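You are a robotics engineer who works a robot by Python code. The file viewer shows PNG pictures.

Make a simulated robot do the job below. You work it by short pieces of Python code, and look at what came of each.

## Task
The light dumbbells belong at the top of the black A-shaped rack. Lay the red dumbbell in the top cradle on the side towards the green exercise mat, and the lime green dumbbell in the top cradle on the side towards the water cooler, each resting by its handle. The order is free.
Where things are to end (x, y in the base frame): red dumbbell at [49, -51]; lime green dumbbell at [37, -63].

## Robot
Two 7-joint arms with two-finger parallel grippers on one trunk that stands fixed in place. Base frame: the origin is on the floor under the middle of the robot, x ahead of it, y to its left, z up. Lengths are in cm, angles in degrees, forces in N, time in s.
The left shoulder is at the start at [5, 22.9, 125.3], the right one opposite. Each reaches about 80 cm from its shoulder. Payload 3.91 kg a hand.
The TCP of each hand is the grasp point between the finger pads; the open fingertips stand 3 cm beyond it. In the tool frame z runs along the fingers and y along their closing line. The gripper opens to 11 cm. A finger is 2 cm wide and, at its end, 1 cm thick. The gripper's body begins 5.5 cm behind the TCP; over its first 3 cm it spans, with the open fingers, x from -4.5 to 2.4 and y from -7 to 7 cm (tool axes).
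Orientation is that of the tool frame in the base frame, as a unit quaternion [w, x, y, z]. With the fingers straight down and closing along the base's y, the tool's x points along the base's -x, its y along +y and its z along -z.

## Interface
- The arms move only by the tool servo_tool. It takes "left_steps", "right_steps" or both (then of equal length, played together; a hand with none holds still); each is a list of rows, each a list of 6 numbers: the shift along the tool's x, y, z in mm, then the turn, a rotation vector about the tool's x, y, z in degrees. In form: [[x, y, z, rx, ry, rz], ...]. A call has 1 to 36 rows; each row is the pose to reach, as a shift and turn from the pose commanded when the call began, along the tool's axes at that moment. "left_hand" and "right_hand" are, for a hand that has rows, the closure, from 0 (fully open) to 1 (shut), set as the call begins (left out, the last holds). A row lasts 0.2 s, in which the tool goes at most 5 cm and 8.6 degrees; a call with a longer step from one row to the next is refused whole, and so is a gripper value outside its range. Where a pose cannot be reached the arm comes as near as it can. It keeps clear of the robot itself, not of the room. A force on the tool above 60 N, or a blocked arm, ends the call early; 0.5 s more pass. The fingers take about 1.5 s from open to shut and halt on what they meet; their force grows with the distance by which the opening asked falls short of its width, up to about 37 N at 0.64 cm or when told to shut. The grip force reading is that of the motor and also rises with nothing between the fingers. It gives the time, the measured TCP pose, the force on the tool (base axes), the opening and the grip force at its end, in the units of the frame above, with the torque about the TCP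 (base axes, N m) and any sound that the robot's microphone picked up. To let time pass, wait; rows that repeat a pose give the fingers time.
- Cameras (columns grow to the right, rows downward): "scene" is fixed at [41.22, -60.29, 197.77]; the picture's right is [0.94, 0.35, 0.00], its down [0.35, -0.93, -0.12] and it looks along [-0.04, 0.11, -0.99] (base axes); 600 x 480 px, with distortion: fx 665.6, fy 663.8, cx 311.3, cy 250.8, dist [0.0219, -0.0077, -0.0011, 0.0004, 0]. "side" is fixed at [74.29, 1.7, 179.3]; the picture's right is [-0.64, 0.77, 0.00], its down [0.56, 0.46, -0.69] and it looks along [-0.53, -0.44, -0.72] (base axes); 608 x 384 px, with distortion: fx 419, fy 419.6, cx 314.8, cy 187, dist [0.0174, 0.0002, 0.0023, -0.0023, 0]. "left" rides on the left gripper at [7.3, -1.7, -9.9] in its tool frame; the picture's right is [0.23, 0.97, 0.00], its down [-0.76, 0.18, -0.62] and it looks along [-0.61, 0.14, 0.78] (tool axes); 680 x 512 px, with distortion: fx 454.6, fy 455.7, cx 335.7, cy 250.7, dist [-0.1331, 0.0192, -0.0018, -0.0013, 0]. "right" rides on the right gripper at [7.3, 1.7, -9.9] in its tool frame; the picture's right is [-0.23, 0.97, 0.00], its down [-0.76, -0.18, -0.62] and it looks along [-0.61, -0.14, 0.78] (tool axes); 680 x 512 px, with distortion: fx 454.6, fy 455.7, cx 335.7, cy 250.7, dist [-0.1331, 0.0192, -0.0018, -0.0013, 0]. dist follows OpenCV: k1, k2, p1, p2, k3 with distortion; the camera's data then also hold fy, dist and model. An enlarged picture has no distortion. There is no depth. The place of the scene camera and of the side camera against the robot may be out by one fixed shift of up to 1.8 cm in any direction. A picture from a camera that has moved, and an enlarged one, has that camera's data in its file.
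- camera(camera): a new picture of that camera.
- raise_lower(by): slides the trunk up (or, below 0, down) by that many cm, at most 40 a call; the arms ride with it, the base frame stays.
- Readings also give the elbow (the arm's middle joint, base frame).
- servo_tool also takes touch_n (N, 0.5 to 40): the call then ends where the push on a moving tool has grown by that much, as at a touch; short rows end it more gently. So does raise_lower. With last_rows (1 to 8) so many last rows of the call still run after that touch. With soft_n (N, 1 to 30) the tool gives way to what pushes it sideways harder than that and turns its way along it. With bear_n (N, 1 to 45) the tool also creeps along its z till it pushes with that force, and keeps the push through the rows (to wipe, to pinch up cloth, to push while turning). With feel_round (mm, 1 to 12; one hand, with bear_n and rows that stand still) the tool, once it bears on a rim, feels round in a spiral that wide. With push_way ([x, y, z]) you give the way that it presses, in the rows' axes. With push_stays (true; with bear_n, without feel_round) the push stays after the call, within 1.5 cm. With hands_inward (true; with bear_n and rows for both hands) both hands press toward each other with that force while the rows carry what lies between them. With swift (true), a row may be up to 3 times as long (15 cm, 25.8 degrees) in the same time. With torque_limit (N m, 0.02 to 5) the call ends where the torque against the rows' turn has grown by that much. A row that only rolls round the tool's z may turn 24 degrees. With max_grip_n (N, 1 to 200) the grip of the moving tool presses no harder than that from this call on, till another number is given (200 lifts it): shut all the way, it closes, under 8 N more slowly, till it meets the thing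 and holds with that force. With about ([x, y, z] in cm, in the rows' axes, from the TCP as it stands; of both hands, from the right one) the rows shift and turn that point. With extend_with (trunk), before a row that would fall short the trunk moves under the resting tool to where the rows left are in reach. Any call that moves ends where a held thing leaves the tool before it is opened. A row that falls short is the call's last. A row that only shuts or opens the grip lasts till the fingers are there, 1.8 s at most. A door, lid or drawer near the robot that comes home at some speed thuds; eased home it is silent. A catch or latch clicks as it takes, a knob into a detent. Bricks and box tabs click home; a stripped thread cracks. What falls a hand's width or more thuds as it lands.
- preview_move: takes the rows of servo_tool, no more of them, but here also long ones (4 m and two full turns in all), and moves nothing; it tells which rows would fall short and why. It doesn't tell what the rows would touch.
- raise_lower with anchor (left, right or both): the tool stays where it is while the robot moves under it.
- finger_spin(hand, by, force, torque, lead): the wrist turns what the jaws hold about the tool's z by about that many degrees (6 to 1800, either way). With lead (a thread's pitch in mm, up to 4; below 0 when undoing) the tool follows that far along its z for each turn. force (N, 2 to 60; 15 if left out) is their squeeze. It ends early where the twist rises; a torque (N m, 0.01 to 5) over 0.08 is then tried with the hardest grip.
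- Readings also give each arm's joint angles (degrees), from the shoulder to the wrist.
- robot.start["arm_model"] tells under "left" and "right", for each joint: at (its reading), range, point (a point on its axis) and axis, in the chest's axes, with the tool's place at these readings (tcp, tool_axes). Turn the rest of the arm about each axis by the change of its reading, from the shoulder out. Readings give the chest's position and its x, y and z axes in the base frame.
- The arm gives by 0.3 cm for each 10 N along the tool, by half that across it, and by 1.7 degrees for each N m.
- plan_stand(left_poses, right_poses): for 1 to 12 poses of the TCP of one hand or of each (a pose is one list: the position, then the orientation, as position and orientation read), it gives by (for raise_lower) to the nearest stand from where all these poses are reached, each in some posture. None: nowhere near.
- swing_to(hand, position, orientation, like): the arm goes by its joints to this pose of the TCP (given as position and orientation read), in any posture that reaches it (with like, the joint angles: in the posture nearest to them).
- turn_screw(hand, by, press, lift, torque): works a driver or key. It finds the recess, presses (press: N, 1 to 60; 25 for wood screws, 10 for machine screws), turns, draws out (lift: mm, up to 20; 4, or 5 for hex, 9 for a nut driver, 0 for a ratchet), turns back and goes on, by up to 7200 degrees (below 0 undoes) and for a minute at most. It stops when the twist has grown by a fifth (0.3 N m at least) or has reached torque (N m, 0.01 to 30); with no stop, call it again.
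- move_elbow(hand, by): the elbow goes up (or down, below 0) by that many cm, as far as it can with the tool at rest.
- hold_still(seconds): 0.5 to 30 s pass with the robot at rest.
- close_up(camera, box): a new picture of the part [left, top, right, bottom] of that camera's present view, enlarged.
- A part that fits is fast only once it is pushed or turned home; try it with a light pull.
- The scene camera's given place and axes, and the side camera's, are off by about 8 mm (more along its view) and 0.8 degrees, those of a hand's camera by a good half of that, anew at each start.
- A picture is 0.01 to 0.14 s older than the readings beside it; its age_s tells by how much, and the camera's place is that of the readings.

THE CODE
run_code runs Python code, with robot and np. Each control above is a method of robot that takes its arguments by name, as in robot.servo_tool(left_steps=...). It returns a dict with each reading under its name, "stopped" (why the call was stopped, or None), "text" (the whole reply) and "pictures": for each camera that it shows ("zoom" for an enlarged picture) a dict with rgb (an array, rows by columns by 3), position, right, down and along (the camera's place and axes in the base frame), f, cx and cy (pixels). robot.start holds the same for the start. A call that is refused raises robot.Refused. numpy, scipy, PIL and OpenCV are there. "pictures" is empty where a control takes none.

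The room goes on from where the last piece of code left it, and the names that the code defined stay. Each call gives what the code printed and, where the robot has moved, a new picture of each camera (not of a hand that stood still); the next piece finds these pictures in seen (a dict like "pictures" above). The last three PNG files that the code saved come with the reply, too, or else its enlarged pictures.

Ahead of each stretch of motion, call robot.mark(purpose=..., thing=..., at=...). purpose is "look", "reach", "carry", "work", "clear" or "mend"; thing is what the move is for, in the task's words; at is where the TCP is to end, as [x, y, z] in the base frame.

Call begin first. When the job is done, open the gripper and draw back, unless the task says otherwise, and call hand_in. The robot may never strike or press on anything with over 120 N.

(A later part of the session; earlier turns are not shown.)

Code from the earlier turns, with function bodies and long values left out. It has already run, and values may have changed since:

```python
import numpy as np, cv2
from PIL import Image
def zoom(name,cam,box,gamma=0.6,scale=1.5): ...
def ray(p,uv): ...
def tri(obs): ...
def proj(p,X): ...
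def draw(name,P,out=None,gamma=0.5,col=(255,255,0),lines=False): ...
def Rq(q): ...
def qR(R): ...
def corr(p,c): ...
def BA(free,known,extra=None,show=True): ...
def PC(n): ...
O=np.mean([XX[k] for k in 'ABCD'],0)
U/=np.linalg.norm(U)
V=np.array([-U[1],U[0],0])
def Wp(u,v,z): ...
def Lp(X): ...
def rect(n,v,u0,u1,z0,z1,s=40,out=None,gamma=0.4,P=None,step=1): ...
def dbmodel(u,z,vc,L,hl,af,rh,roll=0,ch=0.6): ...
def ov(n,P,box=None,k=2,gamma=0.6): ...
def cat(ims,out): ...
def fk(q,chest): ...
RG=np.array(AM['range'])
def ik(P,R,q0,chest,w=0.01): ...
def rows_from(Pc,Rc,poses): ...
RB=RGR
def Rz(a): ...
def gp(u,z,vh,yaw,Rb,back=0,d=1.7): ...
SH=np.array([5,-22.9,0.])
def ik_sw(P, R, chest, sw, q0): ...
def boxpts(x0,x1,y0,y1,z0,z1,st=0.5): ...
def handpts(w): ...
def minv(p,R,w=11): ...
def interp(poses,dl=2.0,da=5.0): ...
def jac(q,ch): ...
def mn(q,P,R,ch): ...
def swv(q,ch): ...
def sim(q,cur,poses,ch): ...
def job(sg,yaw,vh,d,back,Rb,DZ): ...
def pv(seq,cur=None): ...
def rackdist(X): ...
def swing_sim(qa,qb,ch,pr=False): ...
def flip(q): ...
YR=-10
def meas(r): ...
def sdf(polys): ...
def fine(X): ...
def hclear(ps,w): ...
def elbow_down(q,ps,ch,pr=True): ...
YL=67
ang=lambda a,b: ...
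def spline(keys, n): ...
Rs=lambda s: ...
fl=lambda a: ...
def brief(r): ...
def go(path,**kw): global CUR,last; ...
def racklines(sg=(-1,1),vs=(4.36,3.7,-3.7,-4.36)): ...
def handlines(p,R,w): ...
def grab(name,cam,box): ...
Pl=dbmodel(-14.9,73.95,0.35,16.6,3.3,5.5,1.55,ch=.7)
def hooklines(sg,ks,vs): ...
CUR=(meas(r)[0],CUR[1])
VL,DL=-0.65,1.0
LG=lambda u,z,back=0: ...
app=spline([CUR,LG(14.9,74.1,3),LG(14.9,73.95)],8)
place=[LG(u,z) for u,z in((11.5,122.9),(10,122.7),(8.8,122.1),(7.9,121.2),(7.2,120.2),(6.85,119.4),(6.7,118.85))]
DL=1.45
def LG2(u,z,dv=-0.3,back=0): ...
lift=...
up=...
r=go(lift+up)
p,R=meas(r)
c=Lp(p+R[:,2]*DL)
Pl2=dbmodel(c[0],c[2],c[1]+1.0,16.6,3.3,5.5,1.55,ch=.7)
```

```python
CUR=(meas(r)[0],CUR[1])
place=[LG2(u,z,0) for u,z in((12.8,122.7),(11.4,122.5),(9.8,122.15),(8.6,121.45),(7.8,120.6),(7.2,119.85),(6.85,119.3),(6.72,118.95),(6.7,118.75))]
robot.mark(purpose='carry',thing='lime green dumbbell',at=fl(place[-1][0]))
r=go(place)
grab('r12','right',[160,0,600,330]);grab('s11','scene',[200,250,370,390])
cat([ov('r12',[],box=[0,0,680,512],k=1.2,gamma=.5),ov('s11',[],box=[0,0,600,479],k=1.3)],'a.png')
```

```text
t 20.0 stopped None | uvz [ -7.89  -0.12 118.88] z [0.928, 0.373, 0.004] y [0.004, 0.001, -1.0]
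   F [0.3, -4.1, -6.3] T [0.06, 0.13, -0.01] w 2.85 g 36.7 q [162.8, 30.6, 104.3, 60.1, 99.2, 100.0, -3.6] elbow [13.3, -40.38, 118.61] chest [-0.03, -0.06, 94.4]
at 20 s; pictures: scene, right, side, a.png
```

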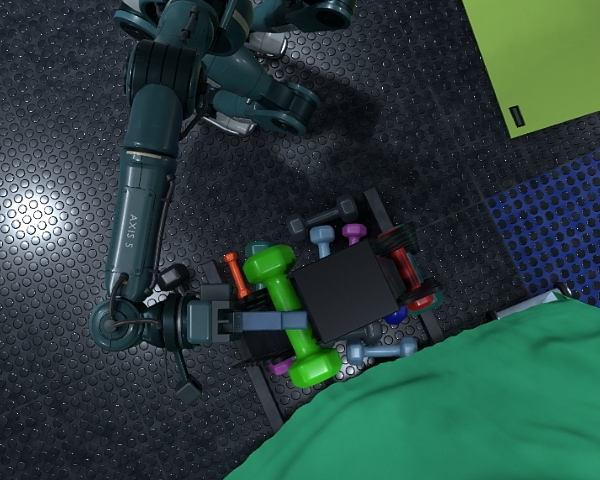

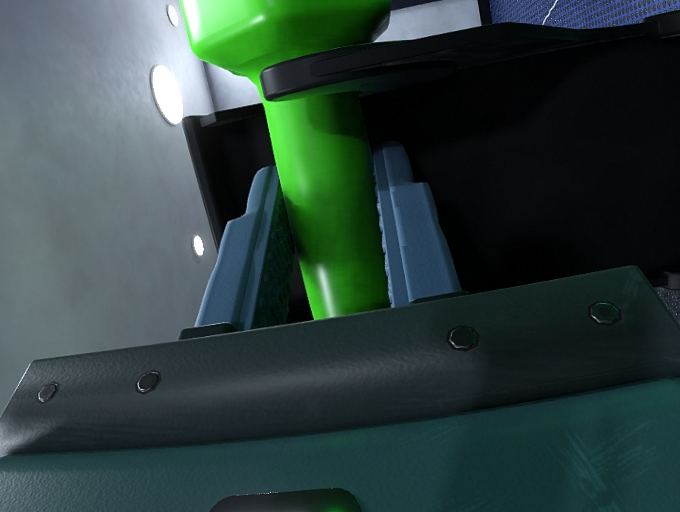

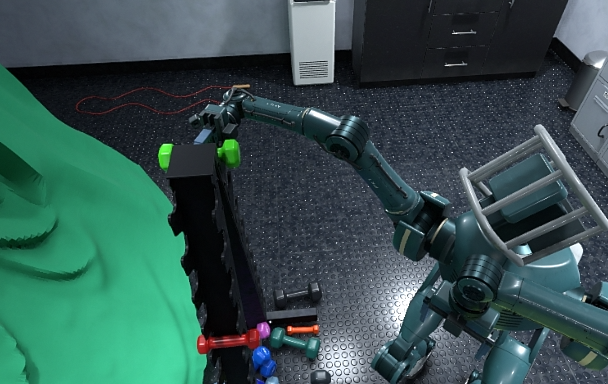

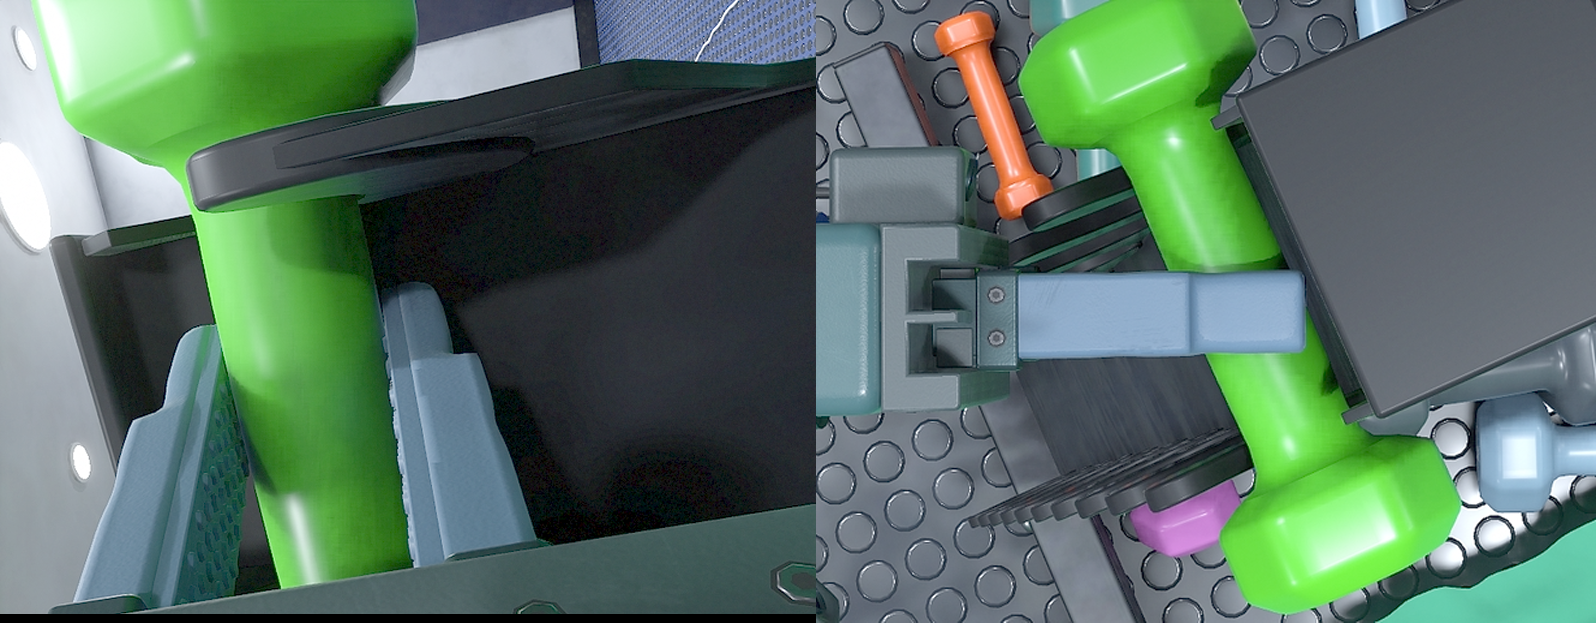

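```python
ch=np.array(r['chest position']);qn=np.array(r['right_joint angles'])
def rackdist0(X,_f=rackdist): return _f(X)
def rackdist(X):
    L=np.stack([(X-O)@U,(X-O)@V,X[:,2]],1);ds=[rackdist0(X)]
    for u,z,rr,l in OBST:
        d=np.stack([np.hypot(L[:,0]-u,L[:,2]-z)-rr,np.abs(L[:,1])-l],1);ds.append((np.linalg.norm(np.maximum(d,0),axis=1)+np.minimum(d.max(1),0)).min())
    return min(ds)
OBST=[(-6.7,118.8,3.2,8.4)]
RET=LG2(6.7,118.9,0,back=9)
qr=sim(qn,CUR,[RET],ch)
starts={'ret':(qr,RET)}
for nm,M in(('m1',[(Wp(-17,10,119),Rz(35)@RB),(Wp(-13,15,119),Rz(25)@RB)]),('m2',[(Wp(-17,10,116),Rz(35)@RB),(Wp(-12,15,110),Rz(25)@RB)]),('m3',[(Wp(-17,10,122),Rz(35)@RB),(Wp(-12,14,128),Rz(20)@RB)]),('m4',[(Wp(-17,10,119),Rz(50)@RB),(Wp(-10,18,119),Rz(40)@RB)])):
    starts[nm]=(sim(qr,RET,M,ch),M[-1])
for nm,(qa,_) in starts.items():
    for z in(76,90,105,120):
        ps=gp(14.85,z,6.5,YR,RB,back=8)
        q,e=ik_sw(*ps,ch,12,np.array([20,20,20,100.]))
        print(nm,z,q.round(0),{k:float(v) for k,v in swing_sim(qa,q,ch).items()})
```

```text
[-16.32   3.43 118.9 ] [170.  37.  94.  53.  97. 109.  -1.] 0.1 sw -172 [  9. -43. 117.]
   [-17.  10. 119.] [168.   9.  81.  97. 103.  93. -14.] 0.0 sw -164 [ 11. -30. 124.]
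   [-13.  15. 119.] [164.  -8.  77. 116. 105.  87. -14.] 0.0 sw -160 [ 13. -21. 124.]
   [-17.  10. 116.] [168.  10.  82. 101. 103.  93. -19.] 0.0 sw -164 [ 11. -30. 124.]
   [-12.  15. 110.] [163.  -3.  82. 129. 110.  90. -32.] 0.0 sw -160 [ 14. -23. 124.]
   [-17.  10. 122.] [168.   8.  80.  92. 103.  92.  -8.] 0.0 sw -163 [ 11. -29. 124.]
   [-12.  14. 128.] [161. -11.  74. 101. 104.  80.   5.] 0.0 sw -154 [ 14. -19. 124.]
   [-17.  10. 119.] [170.  18.  82.  85.  99. 105. -12.] 0.0 sw -166 [ 10. -34. 123.]
   [-10.  18. 119.] [166.  -7.  77. 114. 100. 102. -15.] 0.0 sw -163 [ 12. -21. 125.]
ret 76 [ -1.  11. -16. 122. 108.  78. 152.] {'dev': 16.0, 'sink': 0.0, 'clear': -4.4, 'len': 78.0, 'straight': 55.0}
ret 90 [ 18.   8. -14. 133. 116.  87. 123.] {'dev': 15.2, 'sink': 0.0, 'clear': -3.2, 'len': 68.0, 'straight': 45.0}
ret 105 [ 49.   4. -12. 130. 121.  99.  97.] {'dev': 11.5, 'sink': 0.0, 'clear': -3.0, 'len': 57.0, 'straight': 38.0}
ret 120 [ 79.   0.  -9. 112. 123. 103.  86.] {'dev': 5.6, 'sink': 5.6, 'clear': -0.4, 'len': 50.0, 'straight': 35.0}
m1 76 [ -1.  11. -16. 122. 108.  78. 152.] {'dev': 9.2, 'sink': 0.0, 'clear': -0.6, 'len': 62.0, 'straight': 52.0}
m1 90 [ 18.   8. -14. 133. 116.  87. 123.] {'dev': 6.3, 'sink': 0.0, 'clear': 0.8, 'len': 50.0, 'straight': 41.0}
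m1 105 [ 49.   4. -12. 130. 121.  99.  97.] {'dev': 3.8, 'sink': 0.0, 'clear': 3.5, 'len': 41.0, 'straight': 33.0}
m1 120 [ 79.   0.  -9. 112. 123. 103.  86.] {'dev': 7.3, 'sink': 0.1, 'clear': 5.3, 'len': 40.0, 'straight': 30.0}
m2 76 [ -1.  11. -16. 122. 108.  78. 152.] {'dev': 9.5, 'sink': 0.0, 'clear': 0.8, 'len': 65.0, 'straight': 44.0}
m2 90 [ 18.   8. -14. 133. 116.  87. 123.] {'dev': 6.4, 'sink': 0.0, 'clear': 2.3, 'len': 54.0, 'straight': 35.0}
m2 105 [ 49.   4. -12. 130. 121.  99.  97.] {'dev': 7.7, 'sink': 0.0, 'clear': 3.9, 'len': 47.0, 'straight': 29.0}
m2 120 [ 79.   0.  -9. 112. 123. 103.  86.] {'dev': 12.5, 'sink': 0.0, 'clear': 3.9, 'len': 49.0, 'straight': 30.0}
m3 76 [ -1.  11. -16. 122. 108.  78. 152.] {'dev': 9.3, 'sink': 0.0, 'clear': -2.9, 'len': 66.0, 'straight': 59.0}
m3 90 [ 18.   8. -14. 133. 116.  87. 123.] {'dev': 7.3, 'sink': 0.0, 'clear': -1.6, 'len': 53.0, 'straight': 48.0}
m3 105 [ 49.   4. -12. 130. 121.  99.  97.] {'dev': 5.5, 'sink': 0.0, 'clear': 2.4, 'len': 42.0, 'straight': 37.0}
m3 120 [ 79.   0.  -9. 112. 123. 103.  86.] {'dev': 3.1, 'sink': 0.0, 'clear': 3.1, 'len': 34.0, 'straight': 30.0}
m4 76 [ -1.  11. -16. 122. 108.  78. 152.] {'dev': 9.1, 'sink': 0.0, 'clear': 0.2, 'len': 61.0, 'straight': 51.0}
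m4 90 [ 18.   8. -14. 133. 116.  87. 123.] {'dev': 8.2, 'sink': 0.0, 'clear': 0.7, 'len': 49.0, 'straight': 39.0}
m4 105 [ 49.   4. -12. 130. 121.  99.  97.] {'dev': 5.2, 'sink': 0.0, 'clear': 3.0, 'len': 39.0, 'straight': 30.0}
m4 120 [ 79.   0.  -9. 112. 123. 103.  86.] {'dev': 6.0, 'sink': 0.5, 'clear': 6.1, 'len': 38.0, 'straight': 27.0}
at 20 s; pictures: none, as the robot has not moved
```

```python
tg=[]
for z in(100,110):
    ps=gp(14.85,z,6.5,YR,RB,back=9);tg.append((ps,ik_sw(*ps,ch,18,np.array([20,20,20,100.]))[0]))
for u,v,z,yaw in((-15,15,117,20),(-14,17,117,25),(-13,18,115,30),(-16,14,119,12),(-16,18,117,25)):
    M=[(Wp(-18,9,118.5),Rz(45)@RB),(Wp(u,v,z),Rz(yaw)@RB)]
    print('M',u,v,z,yaw,pv([RET]+M,CUR))
    qa=sim(qr,RET,M,ch)
    for ps,q in tg: print('    swing',ps[0][2],q.round(0),{k:float(v) for k,v in swing_sim(qa,q,ch).items()})
    q2=elbow_down(qa,M[-1],ch,False)
    N=[(Wp(-6,14,112),Rz(5)@RB),(Wp(3,12.5,106),Rz(-10)@RB)]
    q2=sim(q2,M[-1],N,ch);q2=elbow_down(q2,N[-1],ch,False);q2=sim(q2,N[-1],job(1,YR,6.5,1.7,6,RB,0)[:2],ch)
```

```text
M -15 15 117 20 every row is in reach
   [-18.    9.  118.5] [170.  17.  82.  87. 101. 101. -13.] 0.0 sw -165 [ 10. -34. 123.]
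   [-15.  15. 117.] [161.  -6.  75. 119. 108.  86. -17.] 0.0 sw -158 [ 14. -22. 124.]
    swing 100.0 [ 40.   9. -17. 134. 120. 101. 106.] {'dev': 5.5, 'sink': 0.0, 'clear': 4.3, 'len': 46.0, 'straight': 36.0}
    swing 110.0 [ 61.   6. -15. 126. 123. 106.  94.] {'dev': 6.7, 'sink': 0.0, 'clear': 5.6, 'len': 43.0, 'straight': 33.0}
      end [133.   7.  55. 119. 130. 115.  -2.] -121 [ 26. -29. 116.]
   [ -6.  14. 112.] [111. -15.  56. 138. 137.  92.   8.] 0.0 sw -97 [ 33. -16. 106.]
   [  3.   12.5 106. ] [ 64. -23.  32. 140. 134.  70.  51.] 0.1 sw -45 [ 32. -12.  83.]
      end [ 49.  15.  14. 140. 145.  98.  83.] -1 [ 29. -31.  76.]
   [16.24 14.08 74.  ] [ -3.  -3.  -4. 118. 102.  61. 152.] 0.0 sw -4 [  5. -21.  63.]
   [15.2   8.17 74.  ] [  3.   2.   2. 111. 109.  57. 151.] 0.0 sw 2 [  9. -24.  64.]
M -14 17 117 25 every row is in reach
   [-18.    9.  118.5] [170.  17.  82.  87. 101. 101. -13.] 0.0 sw -165 [ 10. -34. 123.]
   [-14.  17. 117.] [164.  -7.  73. 120. 104.  91. -18.] 0.0 sw -161 [ 13. -21. 124.]
    swing 100.0 [ 40.   9. -17. 134. 120. 101. 106.] {'dev': 5.1, 'sink': 0.0, 'clear': 4.7, 'len': 45.0, 'straight': 35.0}
    swing 110.0 [ 61.   6. -15. 126. 123. 106.  94.] {'dev': 6.2, 'sink': 0.0, 'clear': 6.7, 'len': 42.0, 'straight': 31.0}
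      end [141.   3.  57. 120. 120. 115.  -8.] -133 [ 23. -26. 119.]
   [ -6.  14. 112.] [118. -19.  61. 138. 135.  87.   3.] 0.0 sw -105 [ 31. -14. 109.]
   [  3.   12.5 106. ] [ 64. -23.  32. 140. 134.  70.  51.] 0.1 sw -45 [ 32. -12.  83.]
      end [ 49.  15.  14. 140. 145.  98.  83.] -1 [ 29. -31.  76.]
   [16.24 14.08 74.  ] [ -3.  -3.  -4. 118. 102.  61. 152.] 0.0 sw -4 [  5. -21.  63.]
   [15.2   8.17 74.  ] [  3.   2.   2. 111. 109.  57. 151.] 0.0 sw 2 [  9. -24.  64.]
M -13 18 115 30 every row is in reach
   [-18.    9.  118.5] [170.  17.  82.  87. 101. 101. -13.] 0.0 sw -165 [ 10. -34. 123.]
   [-13.  18. 115.] [165.  -5.  74. 122. 102.  96. -22.] 0.0 sw -163 [ 13. -22. 125.]
    swing 100.0 [ 40.   9. -17. 134. 120. 101. 106.] {'dev': 5.4, 'sink': 0.0, 'clear': 4.9, 'len': 45.0, 'straight': 33.0}
    swing 110.0 [ 61.   6. -15. 126. 123. 106.  94.] {'dev': 6.7, 'sink': 0.0, 'clear': 6.8, 'len': 43.0, 'straight': 30.0}
      end [148.   1.  63. 122. 113. 114. -17.] -143 [ 20. -25. 121.]
   [ -6.  14. 112.] [125. -22.  67. 138. 132.  81.  -3.] 0.0 sw -113 [ 29. -13. 112.]
   [  3.   12.5 106. ] [ 64. -23.  32. 140. 134.  70.  51.] 0.1 sw -45 [ 32. -12.  83.]
      end [ 49.  15.  14. 140. 145.  98.  83.] -1 [ 29. -31.  76.]
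   [16.24 14.08 74.  ] [ -3.  -3.  -4. 118. 102.  61. 152.] 0.0 sw -4 [  5. -21.  63.]
   [15.2   8.17 74.  ] [  3.   2.   2. 111. 109.  57. 151.] 0.0 sw 2 [  9. -24.  64.]
M -16 14 119 12 every row is in reach
   [-18.    9.  118.5] [170.  17.  82.  87. 101. 101. -13.] 0.0 sw -165 [ 10. -34. 123.]
   [-16.  14. 119.] [158.  -9.  73. 117. 111.  79. -12.] 0.0 sw -154 [ 16. -20. 123.]
    swing 100.0 [ 40.   9. -17. 134. 120. 101. 106.] {'dev': 5.5, 'sink': 0.0, 'clear': 4.2, 'len': 46.0, 'straight': 38.0}
    swing 110.0 [ 61.   6. -15. 126. 123. 106.  94.] {'dev': 6.5, 'sink': 0.0, 'clear': 5.5, 'len': 42.0, 'straight': 34.0}
      end [122.  14.  46. 117. 142. 115.  14.] -102 [ 30. -32. 111.]
   [ -6.  14. 112.] [100.  -6.  48. 138. 144. 102.  20.] 0.0 sw -81 [ 35. -21. 101.]
   [  3.   12.5 106. ] [ 64. -23.  32. 140. 134.  70.  51.] 0.1 sw -45 [ 32. -12.  83.]
      end [ 49.  15.  14. 140. 145.  98.  83.] -1 [ 29. -31.  76.]
   [16.24 14.08 74.  ] [ -3.  -3.  -4. 118. 102.  61. 152.] 0.0 sw -4 [  5. -21.  63.]
   [15.2   8.17 74.  ] [  3.   2.   2. 111. 109.  57. 151.] 0.0 sw 2 [  9. -24.  64.]
M -16 18 117 25 every row is in reach
   [-18.    9.  118.5] [170.  17.  82.  87. 101. 101. -13.] 0.0 sw -165 [ 10. -34. 123.]
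   [-16.  18. 117.] [166.  -5.  71. 118. 102.  94. -18.] 0.0 sw -164 [ 12. -22. 125.]
    swing 100.0 [ 40.   9. -17. 134. 120. 101. 106.] {'dev': 5.9, 'sink': 0.0, 'clear': 4.9, 'len': 45.0, 'straight': 37.0}
    swing 110.0 [ 61.   6. -15. 126. 123. 106.  94.] {'dev': 6.6, 'sink': 0.0, 'clear': 7.0, 'len': 42.0, 'straight': 33.0}
      end [147.   5.  57. 118. 116. 114. -11.] -139 [ 21. -27. 121.]
   [ -6.  14. 112.] [121. -20.  63. 138. 134.  85.   1.] 0.0 sw -108 [ 30. -14. 110.]
   [  3.   12.5 106. ] [ 64. -23.  32. 140. 134.  70.  51.] 0.1 sw -45 [ 32. -12.  83.]
      end [ 49.  15.  14. 140. 145.  98.  83.] -1 [ 29. -31.  76.]
   [16.24 14.08 74.  ] [ -3.  -3.  -4. 118. 102.  61. 152.] 0.0 sw -4 [  5. -21.  63.]
   [15.2   8.17 74.  ] [  3.   2.   2. 111. 109.  57. 151.] 0.0 sw 2 [  9. -24.  64.]
at 20 s; pictures: scene, side
```

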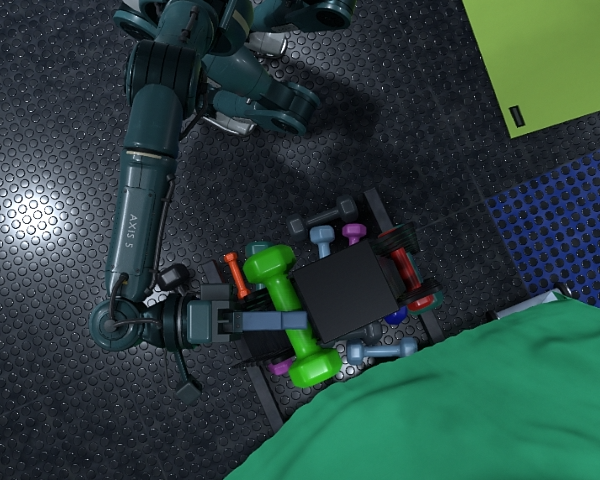

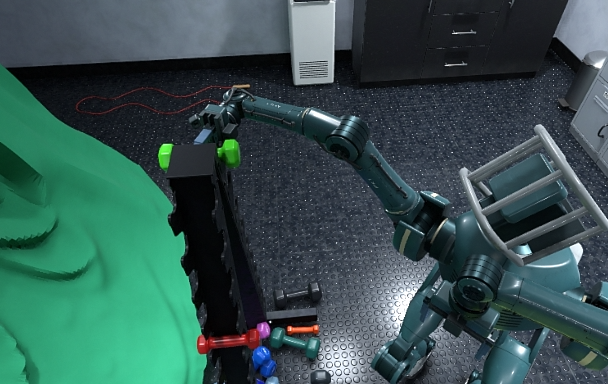

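```python
M=(Wp(-15,15.5,117),Rz(20)@RB)
robot.mark(purpose='clear',thing='lime green dumbbell',at=fl(M[0]))
r=go([LG2(6.7,118.7,0,back=.25)]*3,right_hand=0.555)
if r['right_grip_width']>4.3:
    path=spline([CUR,LG2(6.7,118.8,0,back=4),LG2(6.7,118.8,0,back=8),(Wp(-17.5,8.5,118.4),Rz(47)@RB),M],16)
    print([hclear(p,4.9) for p in path],pv(path,CUR))
    r=go(path)
grab('s12','scene',[220,230,390,400]);grab('d7','side',[140,110,290,210])
cat([ov('s12',[],box=[0,0,600,479],k=1.2),ov('d7',[],box=[0,0,608,384],k=1.3)],'a.png')
```

```text
t 21.4 stopped None | uvz [ -8.09  -0.17 118.51] z [0.927, 0.374, 0.007] y [0.007, 0.002, -1.0]
   F [0.2, 0.0, 0.7] T [-0.02, -0.03, 0.05] w 4.87 g 0.0 q [162.8, 31.1, 104.3, 60.0, 99.1, 100.2, -4.0] elbow [12.83, -40.53, 118.69] chest [-0.02, 0.1, 94.22]
[(1.13, 2.1), (1.13, 3.75), (1.39, 6.2), (1.46, 8.26), (1.76, 9.27), (2.43, 10.15), (3.14, 10.97), (3.86, 11.76), (4.53, 12.49), (5.19, 13.19), (5.87, 13.9), (6.55, 14.61), (7.23, 15.34), (7.91, 16.08), (8.37, 16.6), (8.6, 16.86)] every row is in reach
t 24.9 stopped None | uvz [-14.95  15.29 116.78] z [0.908, -0.419, 0.004] y [0.006, 0.002, -1.0]
   F [0.4, 0.4, 0.2] T [0.0, 0.0, 0.0] w 4.87 g 0.0 q [154.2, -3.6, 68.8, 119.3, 112.5, 94.5, -14.7] elbow [17.77, -22.91, 122.34] chest [-0.02, 0.11, 94.25]
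at 25 s; pictures: scene, right, side, a.png
```

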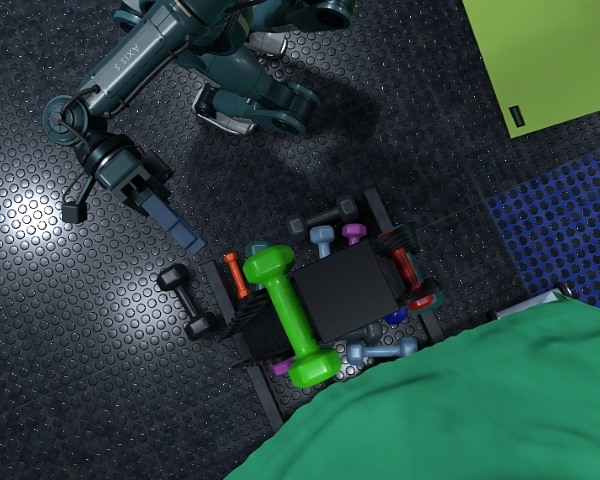

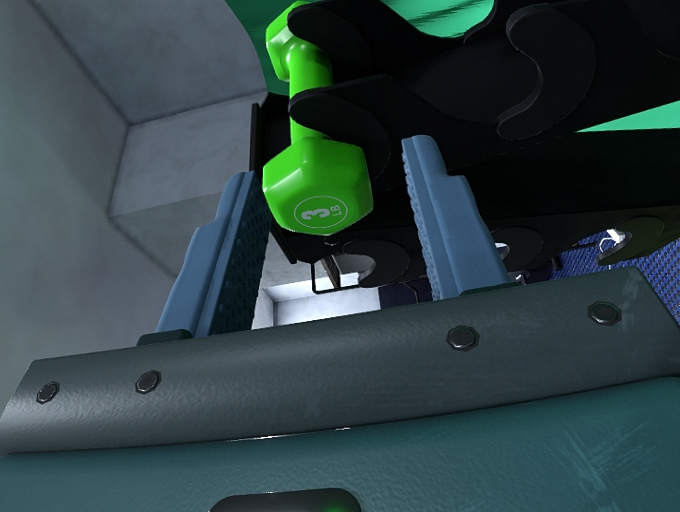

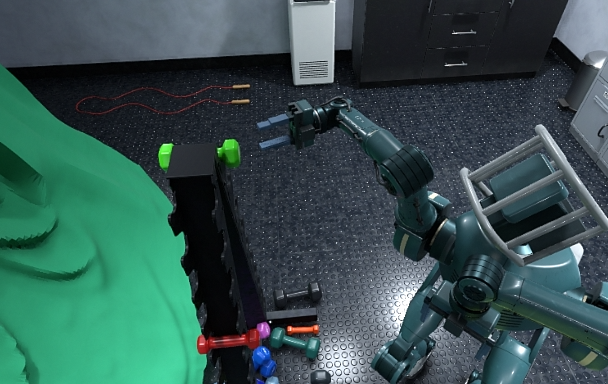

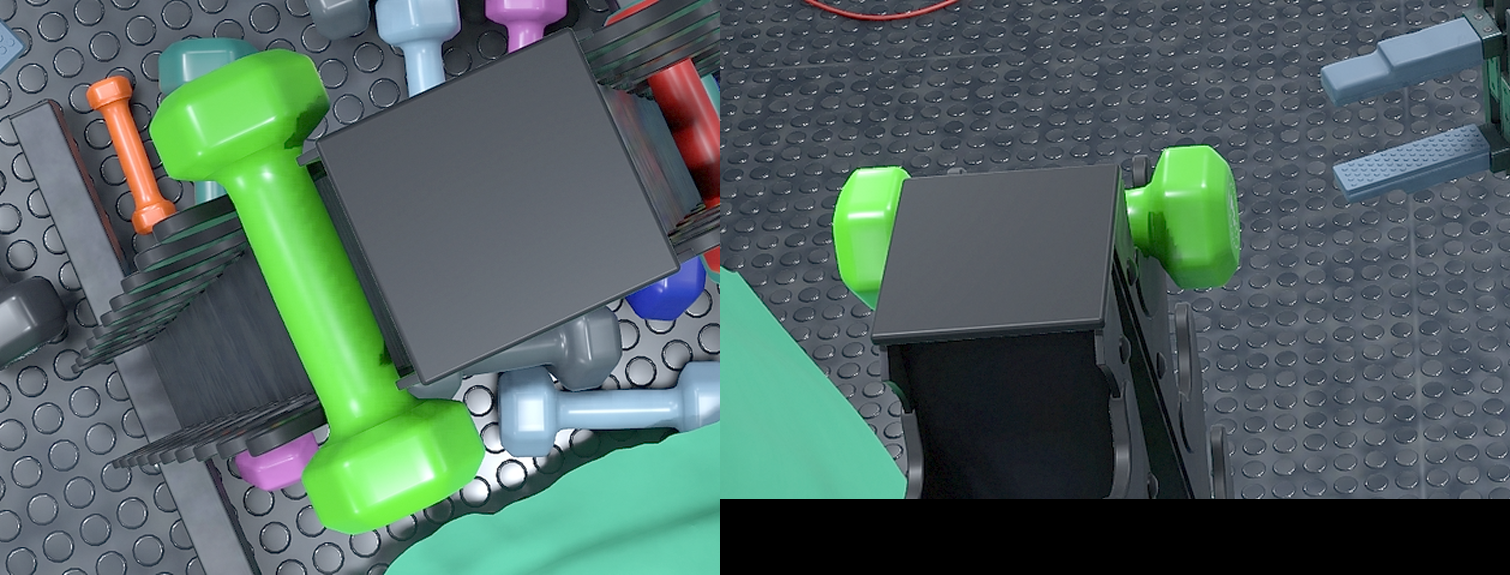

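```python
ch=np.array(r['chest position']);qn=np.array(r['right_joint angles'])
robot.mark(purpose='reach',thing='red dumbbell',at=fl(gp(14.85,73.84,6.5,YR,RB)[0]))
ok=False
for z,back,sw in((105,9,18),(110,8,10)):
    ps=gp(14.85,z,6.5,YR,RB,back=back)
    q,e=ik_sw(*ps,ch,sw,np.array([20,20,20,100.]));r_=swing_sim(qn,q,ch);print(z,q,r_)
    if r_['clear']<4.5: continue
    try:
        r=robot.swing_to(hand='right',position=fl(ps[0]),orientation=fl(qR(ps[1])),like=fl(q));brief(r);ok=True;CUR=(meas(r)[0],ps[1]);break
    except robot.Refused as e: print('refused',e)
if ok: print(pv(job(1,YR,6.5,1.7,6,RB,0),CUR))
```

```text
105 [ 50.79   7.58 -15.5  130.57 122.01 104.12  99.  ] {'dev': np.float64(5.6), 'sink': np.float64(0.0), 'clear': np.float64(4.8), 'len': 40, 'straight': 34}
refused it found no way there; nothing moved
110 [ 59.62   0.85  -9.57 125.04 120.67  99.63  90.76] {'dev': np.float64(5.5), 'sink': np.float64(0.0), 'clear': np.float64(4.9), 'len': 37, 'straight': 32}
refused it found no way there; nothing moved
at 25 s; pictures: scene, side
```

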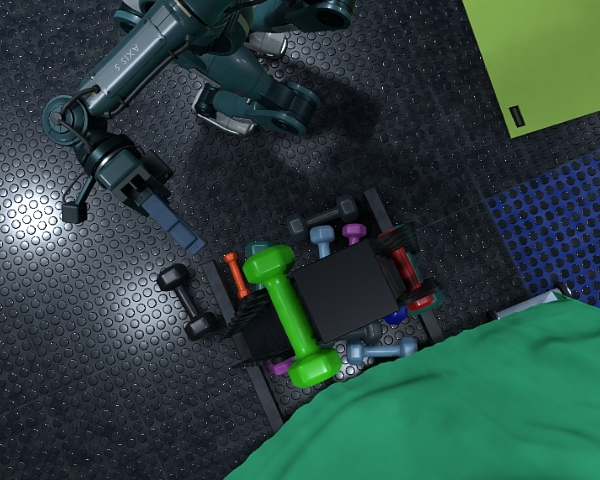

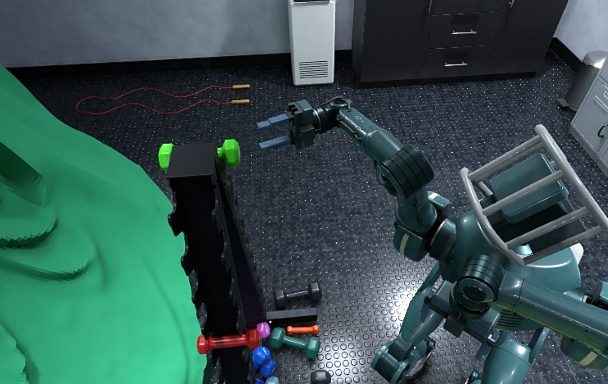

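```python
CUR=(meas(r)[0],M[1]);HP8=handpts(8)[::3]
def simq(q,path,ch):
    Q=[];em=0
    for p,R in path:
        q,e=mn(q,p,R,ch);Q.append(q);em=max(em,e)
    return np.array(Q),em
def edown(q,ps,ch):
    Q=[q]
    for i in range(80):
        p,R,J=jac(q,ch);n=np.linalg.svd(J)[2][-1]
        g=fk(q+n*.1,ch)[2][3][2]-fk(q,ch)[2][3][2];q2=q-np.sign(g)*n*6
        if abs(g)<1.5e-3 or (q2<RG[:,0]).any() or (q2>RG[:,1]).any(): break
        q,e=mn(q2,*ps,ch);Q.append(q)
    return np.array(Q)
S=SH+ch;out=[]
for u in(-14,-10,-6,-2):
  for z in(92,100,108,116):
    for yaw in(-10,-20,-30):
        v=11 if z<110 else 14
        N=(Wp(u,v,z),Rz(yaw)@RB);d=np.linalg.norm(N[0]-19*N[1][:,2]-S)
        if d<23.3: continue
        path=interp([CUR,N],3,6);Q,em=simq(qn,path,ch);E=edown(Q[-1],N,ch)
        el=np.array([fk(q,ch)[2][3] for q in np.r_[Q,E]])
        print(u,z,yaw,'d',round(d),'err',round(em,1),Q[-1].round(0),swv(Q[-1],ch),'->',E[-1].round(0),swv(E[-1],ch),'ymax',el[:,1].max().round(),pv(path,CUR)[:90])
```

```text
-14 92 -30 d 24 err 9.6 [ 63. -17.  77. 142. 164.  49.  30.] -65 -> [ 11.  11.  49. 142. 153.  69.  98.] -1 ymax -15.0 right hand would fall short: row 6, 7, 8, 9 (row 6: joint 4 at its end (1 is at the should
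-14 100 -10 d 23 err 0.0 [130.  -6.  94. 142. 161.  75. -31.] -127 -> [106.  -5.  82. 142. 164.  82.  -8.] -102 ymax -21.0 every row is in reach
-14 100 -20 d 23 err 2.6 [117. -14.  91. 143. 164.  62. -19.] -113 -> [ 63.   1.  61. 143. 164.  77.  40.] -54 ymax -17.0 every row is in reach
-14 100 -30 d 24 err 1.6 [101. -20.  83. 141. 164.  47.  -2.] -96 -> [ 25.  27.  44. 141. 155.  87.  92.] 0 ymax -14.0 every row is in reach
-14 108 -10 d 27 err 0.0 [131. -13.  80. 136. 145.  67. -17.] -123 -> [ 74.  17.  49. 136. 164.  99.  43.] -52 ymax -18.0 every row is in reach
-14 108 -20 d 26 err 0.0 [124. -18.  79. 136. 149.  54. -11.] -114 -> [ 51.  31.  41. 136. 164.  98.  71.] -18 ymax -15.0 every row is in reach
-14 108 -30 d 27 err 0.0 [117. -22.  78. 135. 149.  39.  -3.] -106 -> [ 43.  38.  34. 135. 154.  98.  85.] -1 ymax -13.0 every row is in reach
-14 116 -10 d 30 err 0.0 [134. -18.  66. 130. 126.  65.  -3.] -123 -> [ 82.  33.  31. 130. 162. 112.  55.] -41 ymax -15.0 every row is in reach
-14 116 -20 d 29 err 0.0 [128. -22.  65. 130. 126.  53.   3.] -113 -> [ 70.  45.  25. 130. 163. 112.  74.] -14 ymax -13.0 every row is in reach
-14 116 -30 d 30 err 1.0 [120. -23.  62. 129. 122.  42.  15.] -102 -> [ 66.  47.  19. 129. 153. 110.  79.] -1 ymax -12.0 every row is in reach
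-10 92 -30 d 24 err 6.6 [ 62. -23.  73. 142. 164.  40.  35.] -64 -> [ 12.  10.  39. 142. 143.  72. 103.] 0 ymax -12.0 right hand would fall short: row 5, 6, 7, 8, 9 (row 5: joint 4 at its end (1 is at the sho
-10 100 -30 d 24 err 5.6 [ 99. -23.  83. 141. 164.  38.   2.] -94 -> [ 28.  22.  34. 141. 145.  87.  93.] 1 ymax -12.0 every row is in reach
-10 108 -10 d 26 err 0.0 [127. -21.  81. 138. 146.  61. -12.] -117 -> [ 63.  19.  41. 138. 163.  99.  57.] -35 ymax -13.0 every row is in reach
-10 108 -20 d 26 err 2.9 [117. -23.  77. 137. 147.  49.  -3.] -106 -> [ 44.  37.  32. 137. 162. 102.  86.] 0 ymax -12.0 every row is in reach
-10 108 -30 d 27 err 4.7 [105. -23.  69. 135. 138.  38.  16.] -92 -> [ 47.  32.  26. 135. 145.  98.  85.] 0 ymax -12.0 every row is in reach
-10 116 -10 d 29 err 1.4 [127. -23.  64. 132. 125.  62.   4.] -113 -> [ 77.  33.  25. 132. 162. 114.  65.] -27 ymax -12.0 every row is in reach
-10 116 -20 d 29 err 1.7 [115. -23.  56. 131. 123.  56.  17.] -95 -> [ 69.  43.  17. 131. 159. 114.  79.] -3 ymax -12.0 every row is in reach
-10 116 -30 d 30 err 1.5 [104. -23.  50. 129. 115.  49.  32.] -80 -> [ 70.  34.  14. 129. 140. 106.  73.] -4 ymax -12.0 every row is in reach
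-6 92 -30 d 24 err 11.8 [ 62. -23.  69. 143. 156.  31.  40.] -63 -> [ 15.   7.  30. 141. 133.  72. 105.] -2 ymax -12.0 right hand would fall short: row 5, 6, 7, 8, 9 (row 5: joint 4 at its end (1 is at the sho
-6 100 -30 d 25 err 14.9 [ 93. -23.  78. 143. 155.  29.  15.] -88 -> [ 32.  17.  26. 140. 135.  86.  93.] -1 ymax -12.0 right hand would fall short: row 9 (row 9: the arm would meet the robot's body; short by 0
-6 108 -10 d 25 err 5.6 [117. -23.  77. 139. 145.  58.  -2.] -107 -> [ 53.  25.  31. 139. 163. 101.  74.] -14 ymax -12.0 every row is in reach
-6 108 -20 d 26 err 5.5 [ 97. -23.  61. 137. 138.  51.  21.] -83 -> [ 50.  28.  24. 137. 151. 100.  83.] -2 ymax -12.0 right hand would fall short: row 7 (row 7: the arm would meet the other arm; short by 1.7 
-6 108 -30 d 28 err 4.3 [ 82. -23.  49. 133. 123.  47.  45.] -65 -> [ 51.  23.  19. 133. 135.  95.  83.] -2 ymax -12.0 every row is in reach
-6 116 -10 d 28 err 2.4 [111. -23.  52. 132. 125.  68.  18.] -91 -> [ 74.  33.  17. 132. 160. 115.  73.] -12 ymax -12.0 every row is in reach
-6 116 -20 d 29 err 2.3 [100. -23.  44. 131. 119.  62.  32.] -73 -> [ 72.  33.  12. 131. 147. 111.  75.] -2 ymax -12.0 every row is in reach
-6 116 -30 d 30 err 1.9 [ 93. -23.  40. 128. 109.  55.  46.] -63 -> [ 72.  24.  10. 128. 130. 102.  72.] -4 ymax -12.0 every row is in reach
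-2 92 -30 d 26 err 20.2 [ 55. -23.  58. 143. 130.  25.  63.] -54 -> [ 17.   5.  22. 138. 124.  74. 108.] -2 ymax -12.0 right hand would fall short: row 5, 6, 7, 8, 9, 10 (row 5: joint 4 at its end (1 is at the
-2 100 -20 d 24 err 16.6 [ 88. -23.  72. 144. 153.  39.  18.] -82 -> [ 88. -23.  72. 144. 153.  39.  18.] -82 ymax -12.0 right hand would fall short: row 6, 7 (row 6: joint 4 at its end (1 is at the shoulder); s
-2 100 -30 d 26 err 9.6 [ 54. -23.  39. 137. 121.  50.  70.] -45 -> [ 34.  14.  18. 137. 127.  87.  96.] 1 ymax -12.0 right hand would fall short: row 8 (row 8: the arm would meet the robot's body; short by 0
-2 108 -10 d 26 err 6.3 [ 92. -23.  56. 139. 140.  63.  24.] -77 -> [ 50.  28.  22. 138. 159. 103.  85.] -1 ymax -12.0 right hand would fall short: row 5 (row 5: the arm would meet the other arm; short by 1.9 
-2 108 -20 d 27 err 5.2 [ 77. -23.  43. 135. 129.  58.  45.] -58 -> [ 51.  23.  16. 135. 142.  99.  84.] 1 ymax -12.0 right hand would fall short: row 6 (row 6: the arm would meet the other arm; short by 1.9 
-2 108 -30 d 29 err 4.3 [ 72. -23.  38. 131. 114.  53.  61.] -51 -> [ 53.  18.  13. 131. 127.  94.  86.] 0 ymax -12.0 every row is in reach
-2 116 -10 d 29 err 3.2 [ 97. -23.  41. 132. 124.  72.  32.] -69 -> [ 73.  29.  10. 132. 154. 114.  77.] -3 ymax -12.0 every row is in reach
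-2 116 -20 d 30 err 2.4 [ 90. -23.  35. 129. 115.  65.  44.] -57 -> [ 73.  22.   8. 129. 136. 106.  73.] -2 ymax -12.0 every row is in reach
-2 116 -30 d 31 err 2.4 [ 85. -23.  32. 126. 104.  59.  57.] -50 -> [ 72.  15.   7. 126. 121.  97.  73.] -3 ymax -12.0 every row is in reach
at 25 s; pictures: scene, side
```

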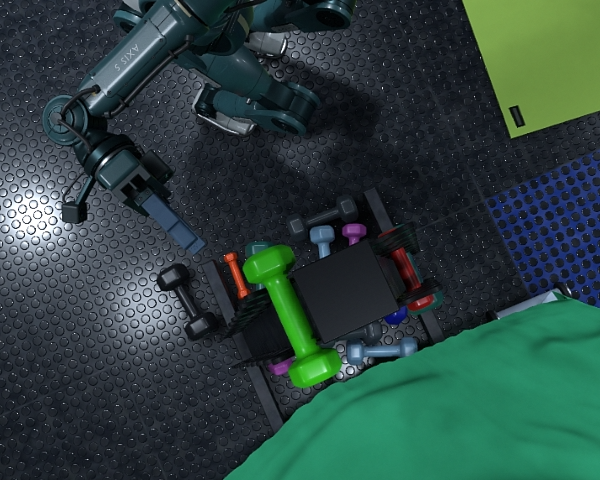

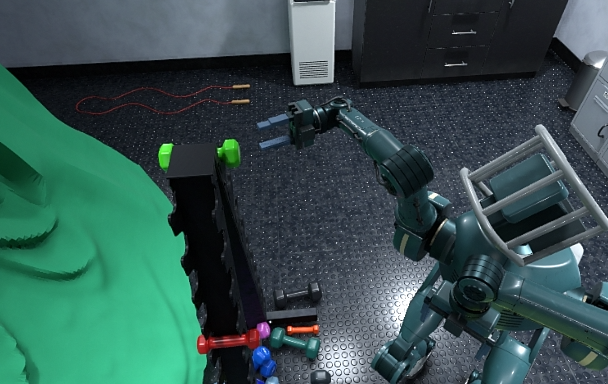

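```python
PRER=gp(14.85,73.84,6.5,YR,RB,back=6)
for u,v,z,yaw in((-14,11,108,-15),(-14,11,108,-22),(-15,10,108,-20),(-16,9.5,108,-25),(-13,10,106,-20)):
    N=(Wp(u,v,z),Rz(yaw)@RB)
    path=spline([CUR,N],9);Q,em=simq(qn,path,ch);E=edown(Q[-1],N,ch)
    el=np.array([fk(q,ch)[2][3] for q in np.r_[Q,E]])
    print(u,v,z,yaw,'clear',round(min(rackdist(HP8@R.T+p) for p,R in path),1),Q[-1].round(0),'->',E[-1].round(0),swv(E[-1],ch),'elbow',el[el[:,1].argmax()],pv(path,CUR)[:90])
    p2=spline([N,(Wp(1,11.5,97),Rz(-14)@RB),PRER],16);Q2,em=simq(E[-1],p2,ch)
    print('    ',round(em,1),'j4max',Q2[:,3].max().round(),'j5max',Q2[:,4].max().round(),Q2[-1].round(0),swv(Q2[-1],ch),fk(Q2[-1],ch)[2][3],round(min(rackdist(HP8@R.T+p) for p,R in p2),1))
for N in((Wp(-2,11,108),Rz(-30)@RB),(Wp(-2,14,116),Rz(-20)@RB)):
    print(pv(interp([CUR,N],3,6)+job(1,YR,6.5,1.7,6,RB,0),CUR))
```

```text
-14 11 108 -15 clear 3.2 [127. -16.  79. 136. 147.  60. -14.] -> [ 65.  21.  45. 136. 162.  96.  54.] -39 elbow [ 28.89 -16.22 112.96] every row is in reach
     0.3 j4max 144.0 j5max 162.0 [ -2. -23.  10. 118.  92.  40. 148.] -27 [  5.84 -11.11  65.48] 3.2
-14 11 108 -22 clear 3.2 [122. -19.  78. 136. 149.  51.  -9.] -> [ 48.  34.  40. 136. 163.  98.  76.] -13 elbow [ 30.06 -14.41 110.54] every row is in reach
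     0.2 j4max 144.0 j5max 162.0 [ -3.  -9.   0. 118.  99.  54. 150.] -11 [  5.12 -17.9   63.57] 3.2
-15 10 108 -20 clear 2.6 [124. -15.  80. 134. 150.  54. -12.] -> [ 54.  30.  43. 134. 164.  95.  68.] -23 elbow [ 29.87 -16.42 111.71] every row is in reach
     0.1 j4max 144.0 j5max 163.0 [ -3. -20.   8. 118.  93.  43. 148.] -24 [  5.61 -12.41  64.98] 2.3
-16 9.5 108 -25 clear 3.2 [122. -15.  79. 132. 151.  48. -10.] -> [ 46.  36.  42. 132. 162.  94.  78.] -12 elbow [ 30.67 -16.53 110.56] every row is in reach
     0.0 j4max 144.0 j5max 162.0 [ -3.  -8.  -0. 118.  99.  55. 150.] -10 [  5.12 -18.53  63.48] 2.1
-13 10 106 -20 clear 2.2 [121. -19.  83. 137. 155.  53. -13.] -> [ 48.  27.  42. 137. 162.  93.  72.] -18 elbow [ 30.43 -14.67 110.11] every row is in reach
     0.1 j4max 144.0 j5max 161.0 [ -3. -17.   6. 118.  95.  46. 149.] -20 [  5.39 -13.97  64.47] 2.3
right hand would fall short: row 10 (row 10: the arm would meet the robot's body; short by 36.3 cm and 19.0 degrees; another posture of the arm reaches the last pose)
right hand would fall short: row 8 (row 8: the arm would meet the robot's body; short by 22.3 cm and 5.0 degrees; another posture of the arm reaches the last pose)
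at 25 s; pictures: scene, side
```

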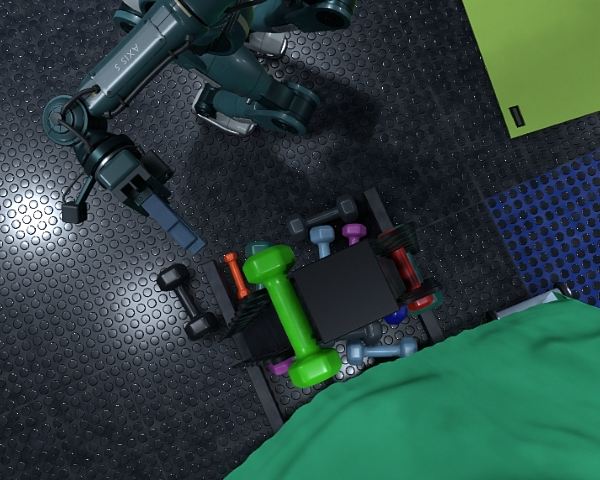

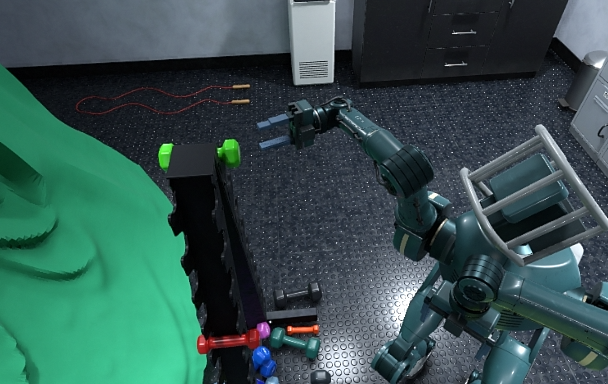

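```python
YR=-15
PRER=gp(14.85,73.84,6.5,YR,RB,back=5.5,d=1.8)
N=(Wp(-15.5,10.8,108),Rz(-29)@RB)
path=spline([CUR,N],9);Q,em=simq(qn,path,ch);E=edown(Q[-1],N,ch)
el=np.array([fk(q,ch)[2][3] for q in np.r_[Q,E]])
cl=min(rackdist(HP8@R.T+p) for p,R in path);t=pv(path,CUR)
print(cl,Q[-1].round(0),E[-1].round(0),swv(E[-1],ch),el[el[:,1].argmax()],t)
if cl>3 and t.startswith('every'):
    robot.mark(purpose='reach',thing='red dumbbell',at=fl(gp(14.85,73.84,6.5,YR,RB,d=1.8)[0]))
    r=go(path,right_hand=0.3)
    if not r['stopped']:
        r=robot.move_elbow(hand='right',by=-40);brief(r)
```

```text
3.9023126966273654 [119. -19.  78. 134. 150.  43.  -6.] [ 41.  40.  38. 134. 159.  98.  85.] -2 [ 30.98 -14.59 109.13] every row is in reach
t 27.1 stopped None | uvz [-15.33  10.8  107.92] z [0.275, -0.962, -0.002] y [0.002, 0.003, -1.0]
   F [0.4, -0.5, 0.7] T [0.03, 0.01, 0.0] w 7.65 g 0.0 q [114.1, -18.2, 74.3, 134.6, 148.0, 45.5, -0.3] elbow [32.2, -15.3, 107.03] chest [0.03, -0.05, 94.4]
t 29.3 stopped None | uvz [-15.42  10.85 108.05] z [0.275, -0.962, -0.002] y [0.002, 0.003, -1.0]
   F [0.3, -0.9, 0.3] T [0.01, 0.03, -0.02] w 7.65 g 0.0 q [47.3, 33.7, 38.3, 134.4, 154.8, 94.8, 77.9] elbow [24.58, -41.05, 78.37] chest [0.02, -0.12, 94.37]
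at 29 s; pictures: scene, right, side
```

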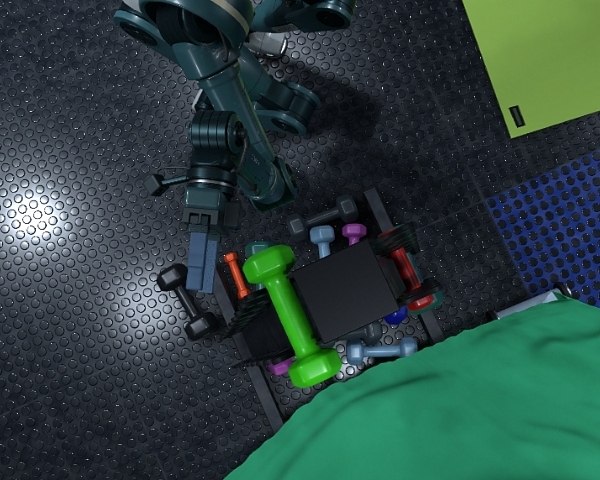

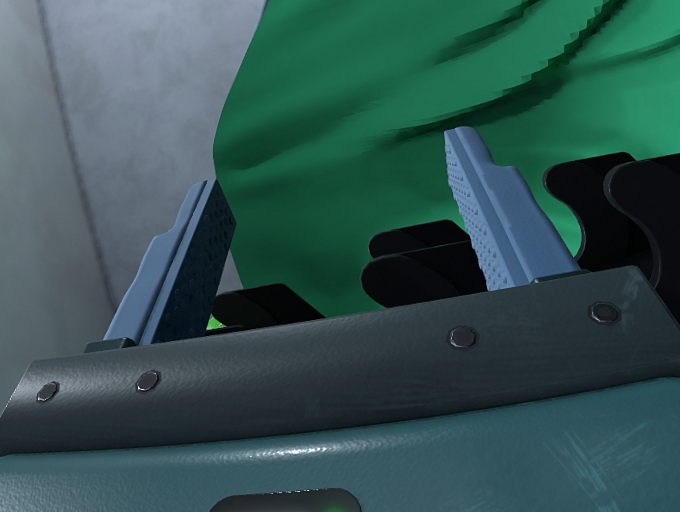

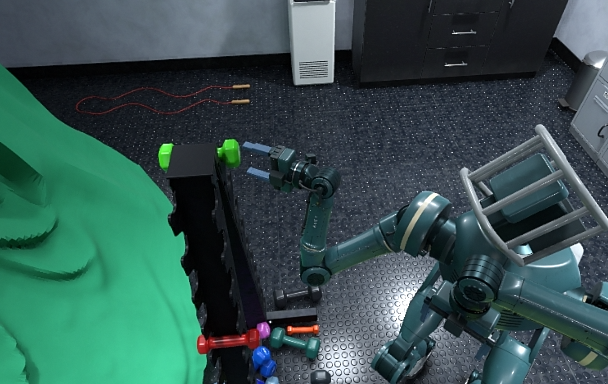

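```python
CUR=(meas(r)[0],N[1]);ch=np.array(r['chest position']);qn=np.array(r['right_joint angles'])
OBST=[(-6.7,118.8,3.2,8.4),(14.85,73.84,2.8,8.1),(19,52,4.5,12)]
RGp=lambda u,z,back=0,dv=0:gp(u,z,6.5+dv,YR,RB,back=back,d=1.8)
p2=spline([CUR,(Wp(-3,11.5,102),Rz(-25)@RB),(Wp(9,13,88),Rz(-19)@RB),PRER],18);Q2,em=simq(qn,p2,ch)
print(em,Q2[::2].round(0),swv(Q2[-1],ch),fk(Q2[-1],ch)[2][3],[round(rackdist(HP8@R.T+p),1) for p,R in p2])
liftR=[RGp(14.85+a,73.84+b) for a,b in((0.05,.5),(.3,1.4),(.8,2.4),(1.6,3.3),(2.8,4.0),(4.2,4.8),(5.6,6.3),(6.2,8.7))]
rest=[RGp(14.85,73.84)]+liftR[1::2]+[RGp(18,101),RGp(15.1,118),RGp(13.5,122.5),RGp(9.8,122.2),RGp(6.7,118.7),RGp(6.7,118.7,7)]
print(pv(p2+rest,CUR));print(hclear(RGp(14.85,73.84),7.65))
sim(Q2[-1],PRER,rest,ch)
```

```text
0.01641130927299956 [[ 47.  33.  37. 135. 154.  95.  79.]
 [ 43.  27.  29. 138. 147.  95.  84.]
 [ 38.  21.  21. 140. 139.  93.  90.]
 [ 31.  15.  14. 141. 132.  90.  98.]
 [ 22.  10.   8. 140. 125.  85. 108.]
 [ 13.   7.   2. 136. 118.  80. 119.]
 [  7.   4.  -2. 130. 112.  76. 131.]
 [  3.   3.  -6. 123. 106.  74. 143.]
 [  1.   2.  -9. 115. 102.  72. 153.]] 3 [  7.66 -24.    63.44] [np.float64(3.4), np.float64(3.2), np.float64(3.3), np.float64(3.5), np.float64(3.6), np.float64(3.8), np.float64(4.0), np.float64(4.3), np.float64(4.6), np.float64(4.9), np.float64(5.1), np.float64(5.2), np.float64(4.6), np.float64(2.5), np.float64(1.9), np.float64(2.0), np.float64(2.1), np.float64(2.7)]
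every row is in reach
(0.46, 8.23)
   [15.32  8.24 73.84] [  5.   7.  -3. 108. 107.  68. 155.] 0.0 sw 8 [ 10. -26.  64.]
   [15.62  8.24 75.24] [  7.   6.  -3. 109. 108.  68. 152.] 0.0 sw 8 [ 11. -26.  64.]
   [16.92  8.24 77.14] [ 10.   5.  -4. 110. 109.  70. 149.] 0.0 sw 6 [ 12. -26.  64.]
   [19.52  8.24 78.64] [ 14.   3.  -6. 107. 107.  71. 147.] 0.0 sw 5 [ 15. -24.  65.]
   [21.52  8.24 82.54] [ 21.   1.  -7. 107. 107.  73. 141.] 0.0 sw 4 [ 18. -23.  66.]
   [ 18.47   8.24 101.  ] [ 44.   0.  -3. 115. 117.  82. 109.] 0.0 sw 2 [ 28. -23.  74.]
   [ 15.57   8.24 118.  ] [ 75.   2.  -0. 104. 122.  89.  92.] 0.0 sw 1 [ 35. -24.  88.]
   [ 13.97   8.24 122.5 ] [ 83.   3.   1.  99. 123.  90.  89.] 0.0 sw -1 [ 36. -24.  92.]
   [ 10.27   8.24 122.2 ] [ 82.   5.   4. 104. 126.  91.  83.] 0.0 sw -4 [ 36. -26.  92.]
   [  7.17   8.24 118.7 ] [ 76.   7.   8. 112. 129.  91.  80.] 0.0 sw -7 [ 35. -27.  89.]
   [  8.98  15.   118.7 ] [ 77.   2.  -0. 120. 121. 100.  76.] 0.0 sw 1 [ 36. -24.  89.]
at 29 s; pictures: scene, side
```

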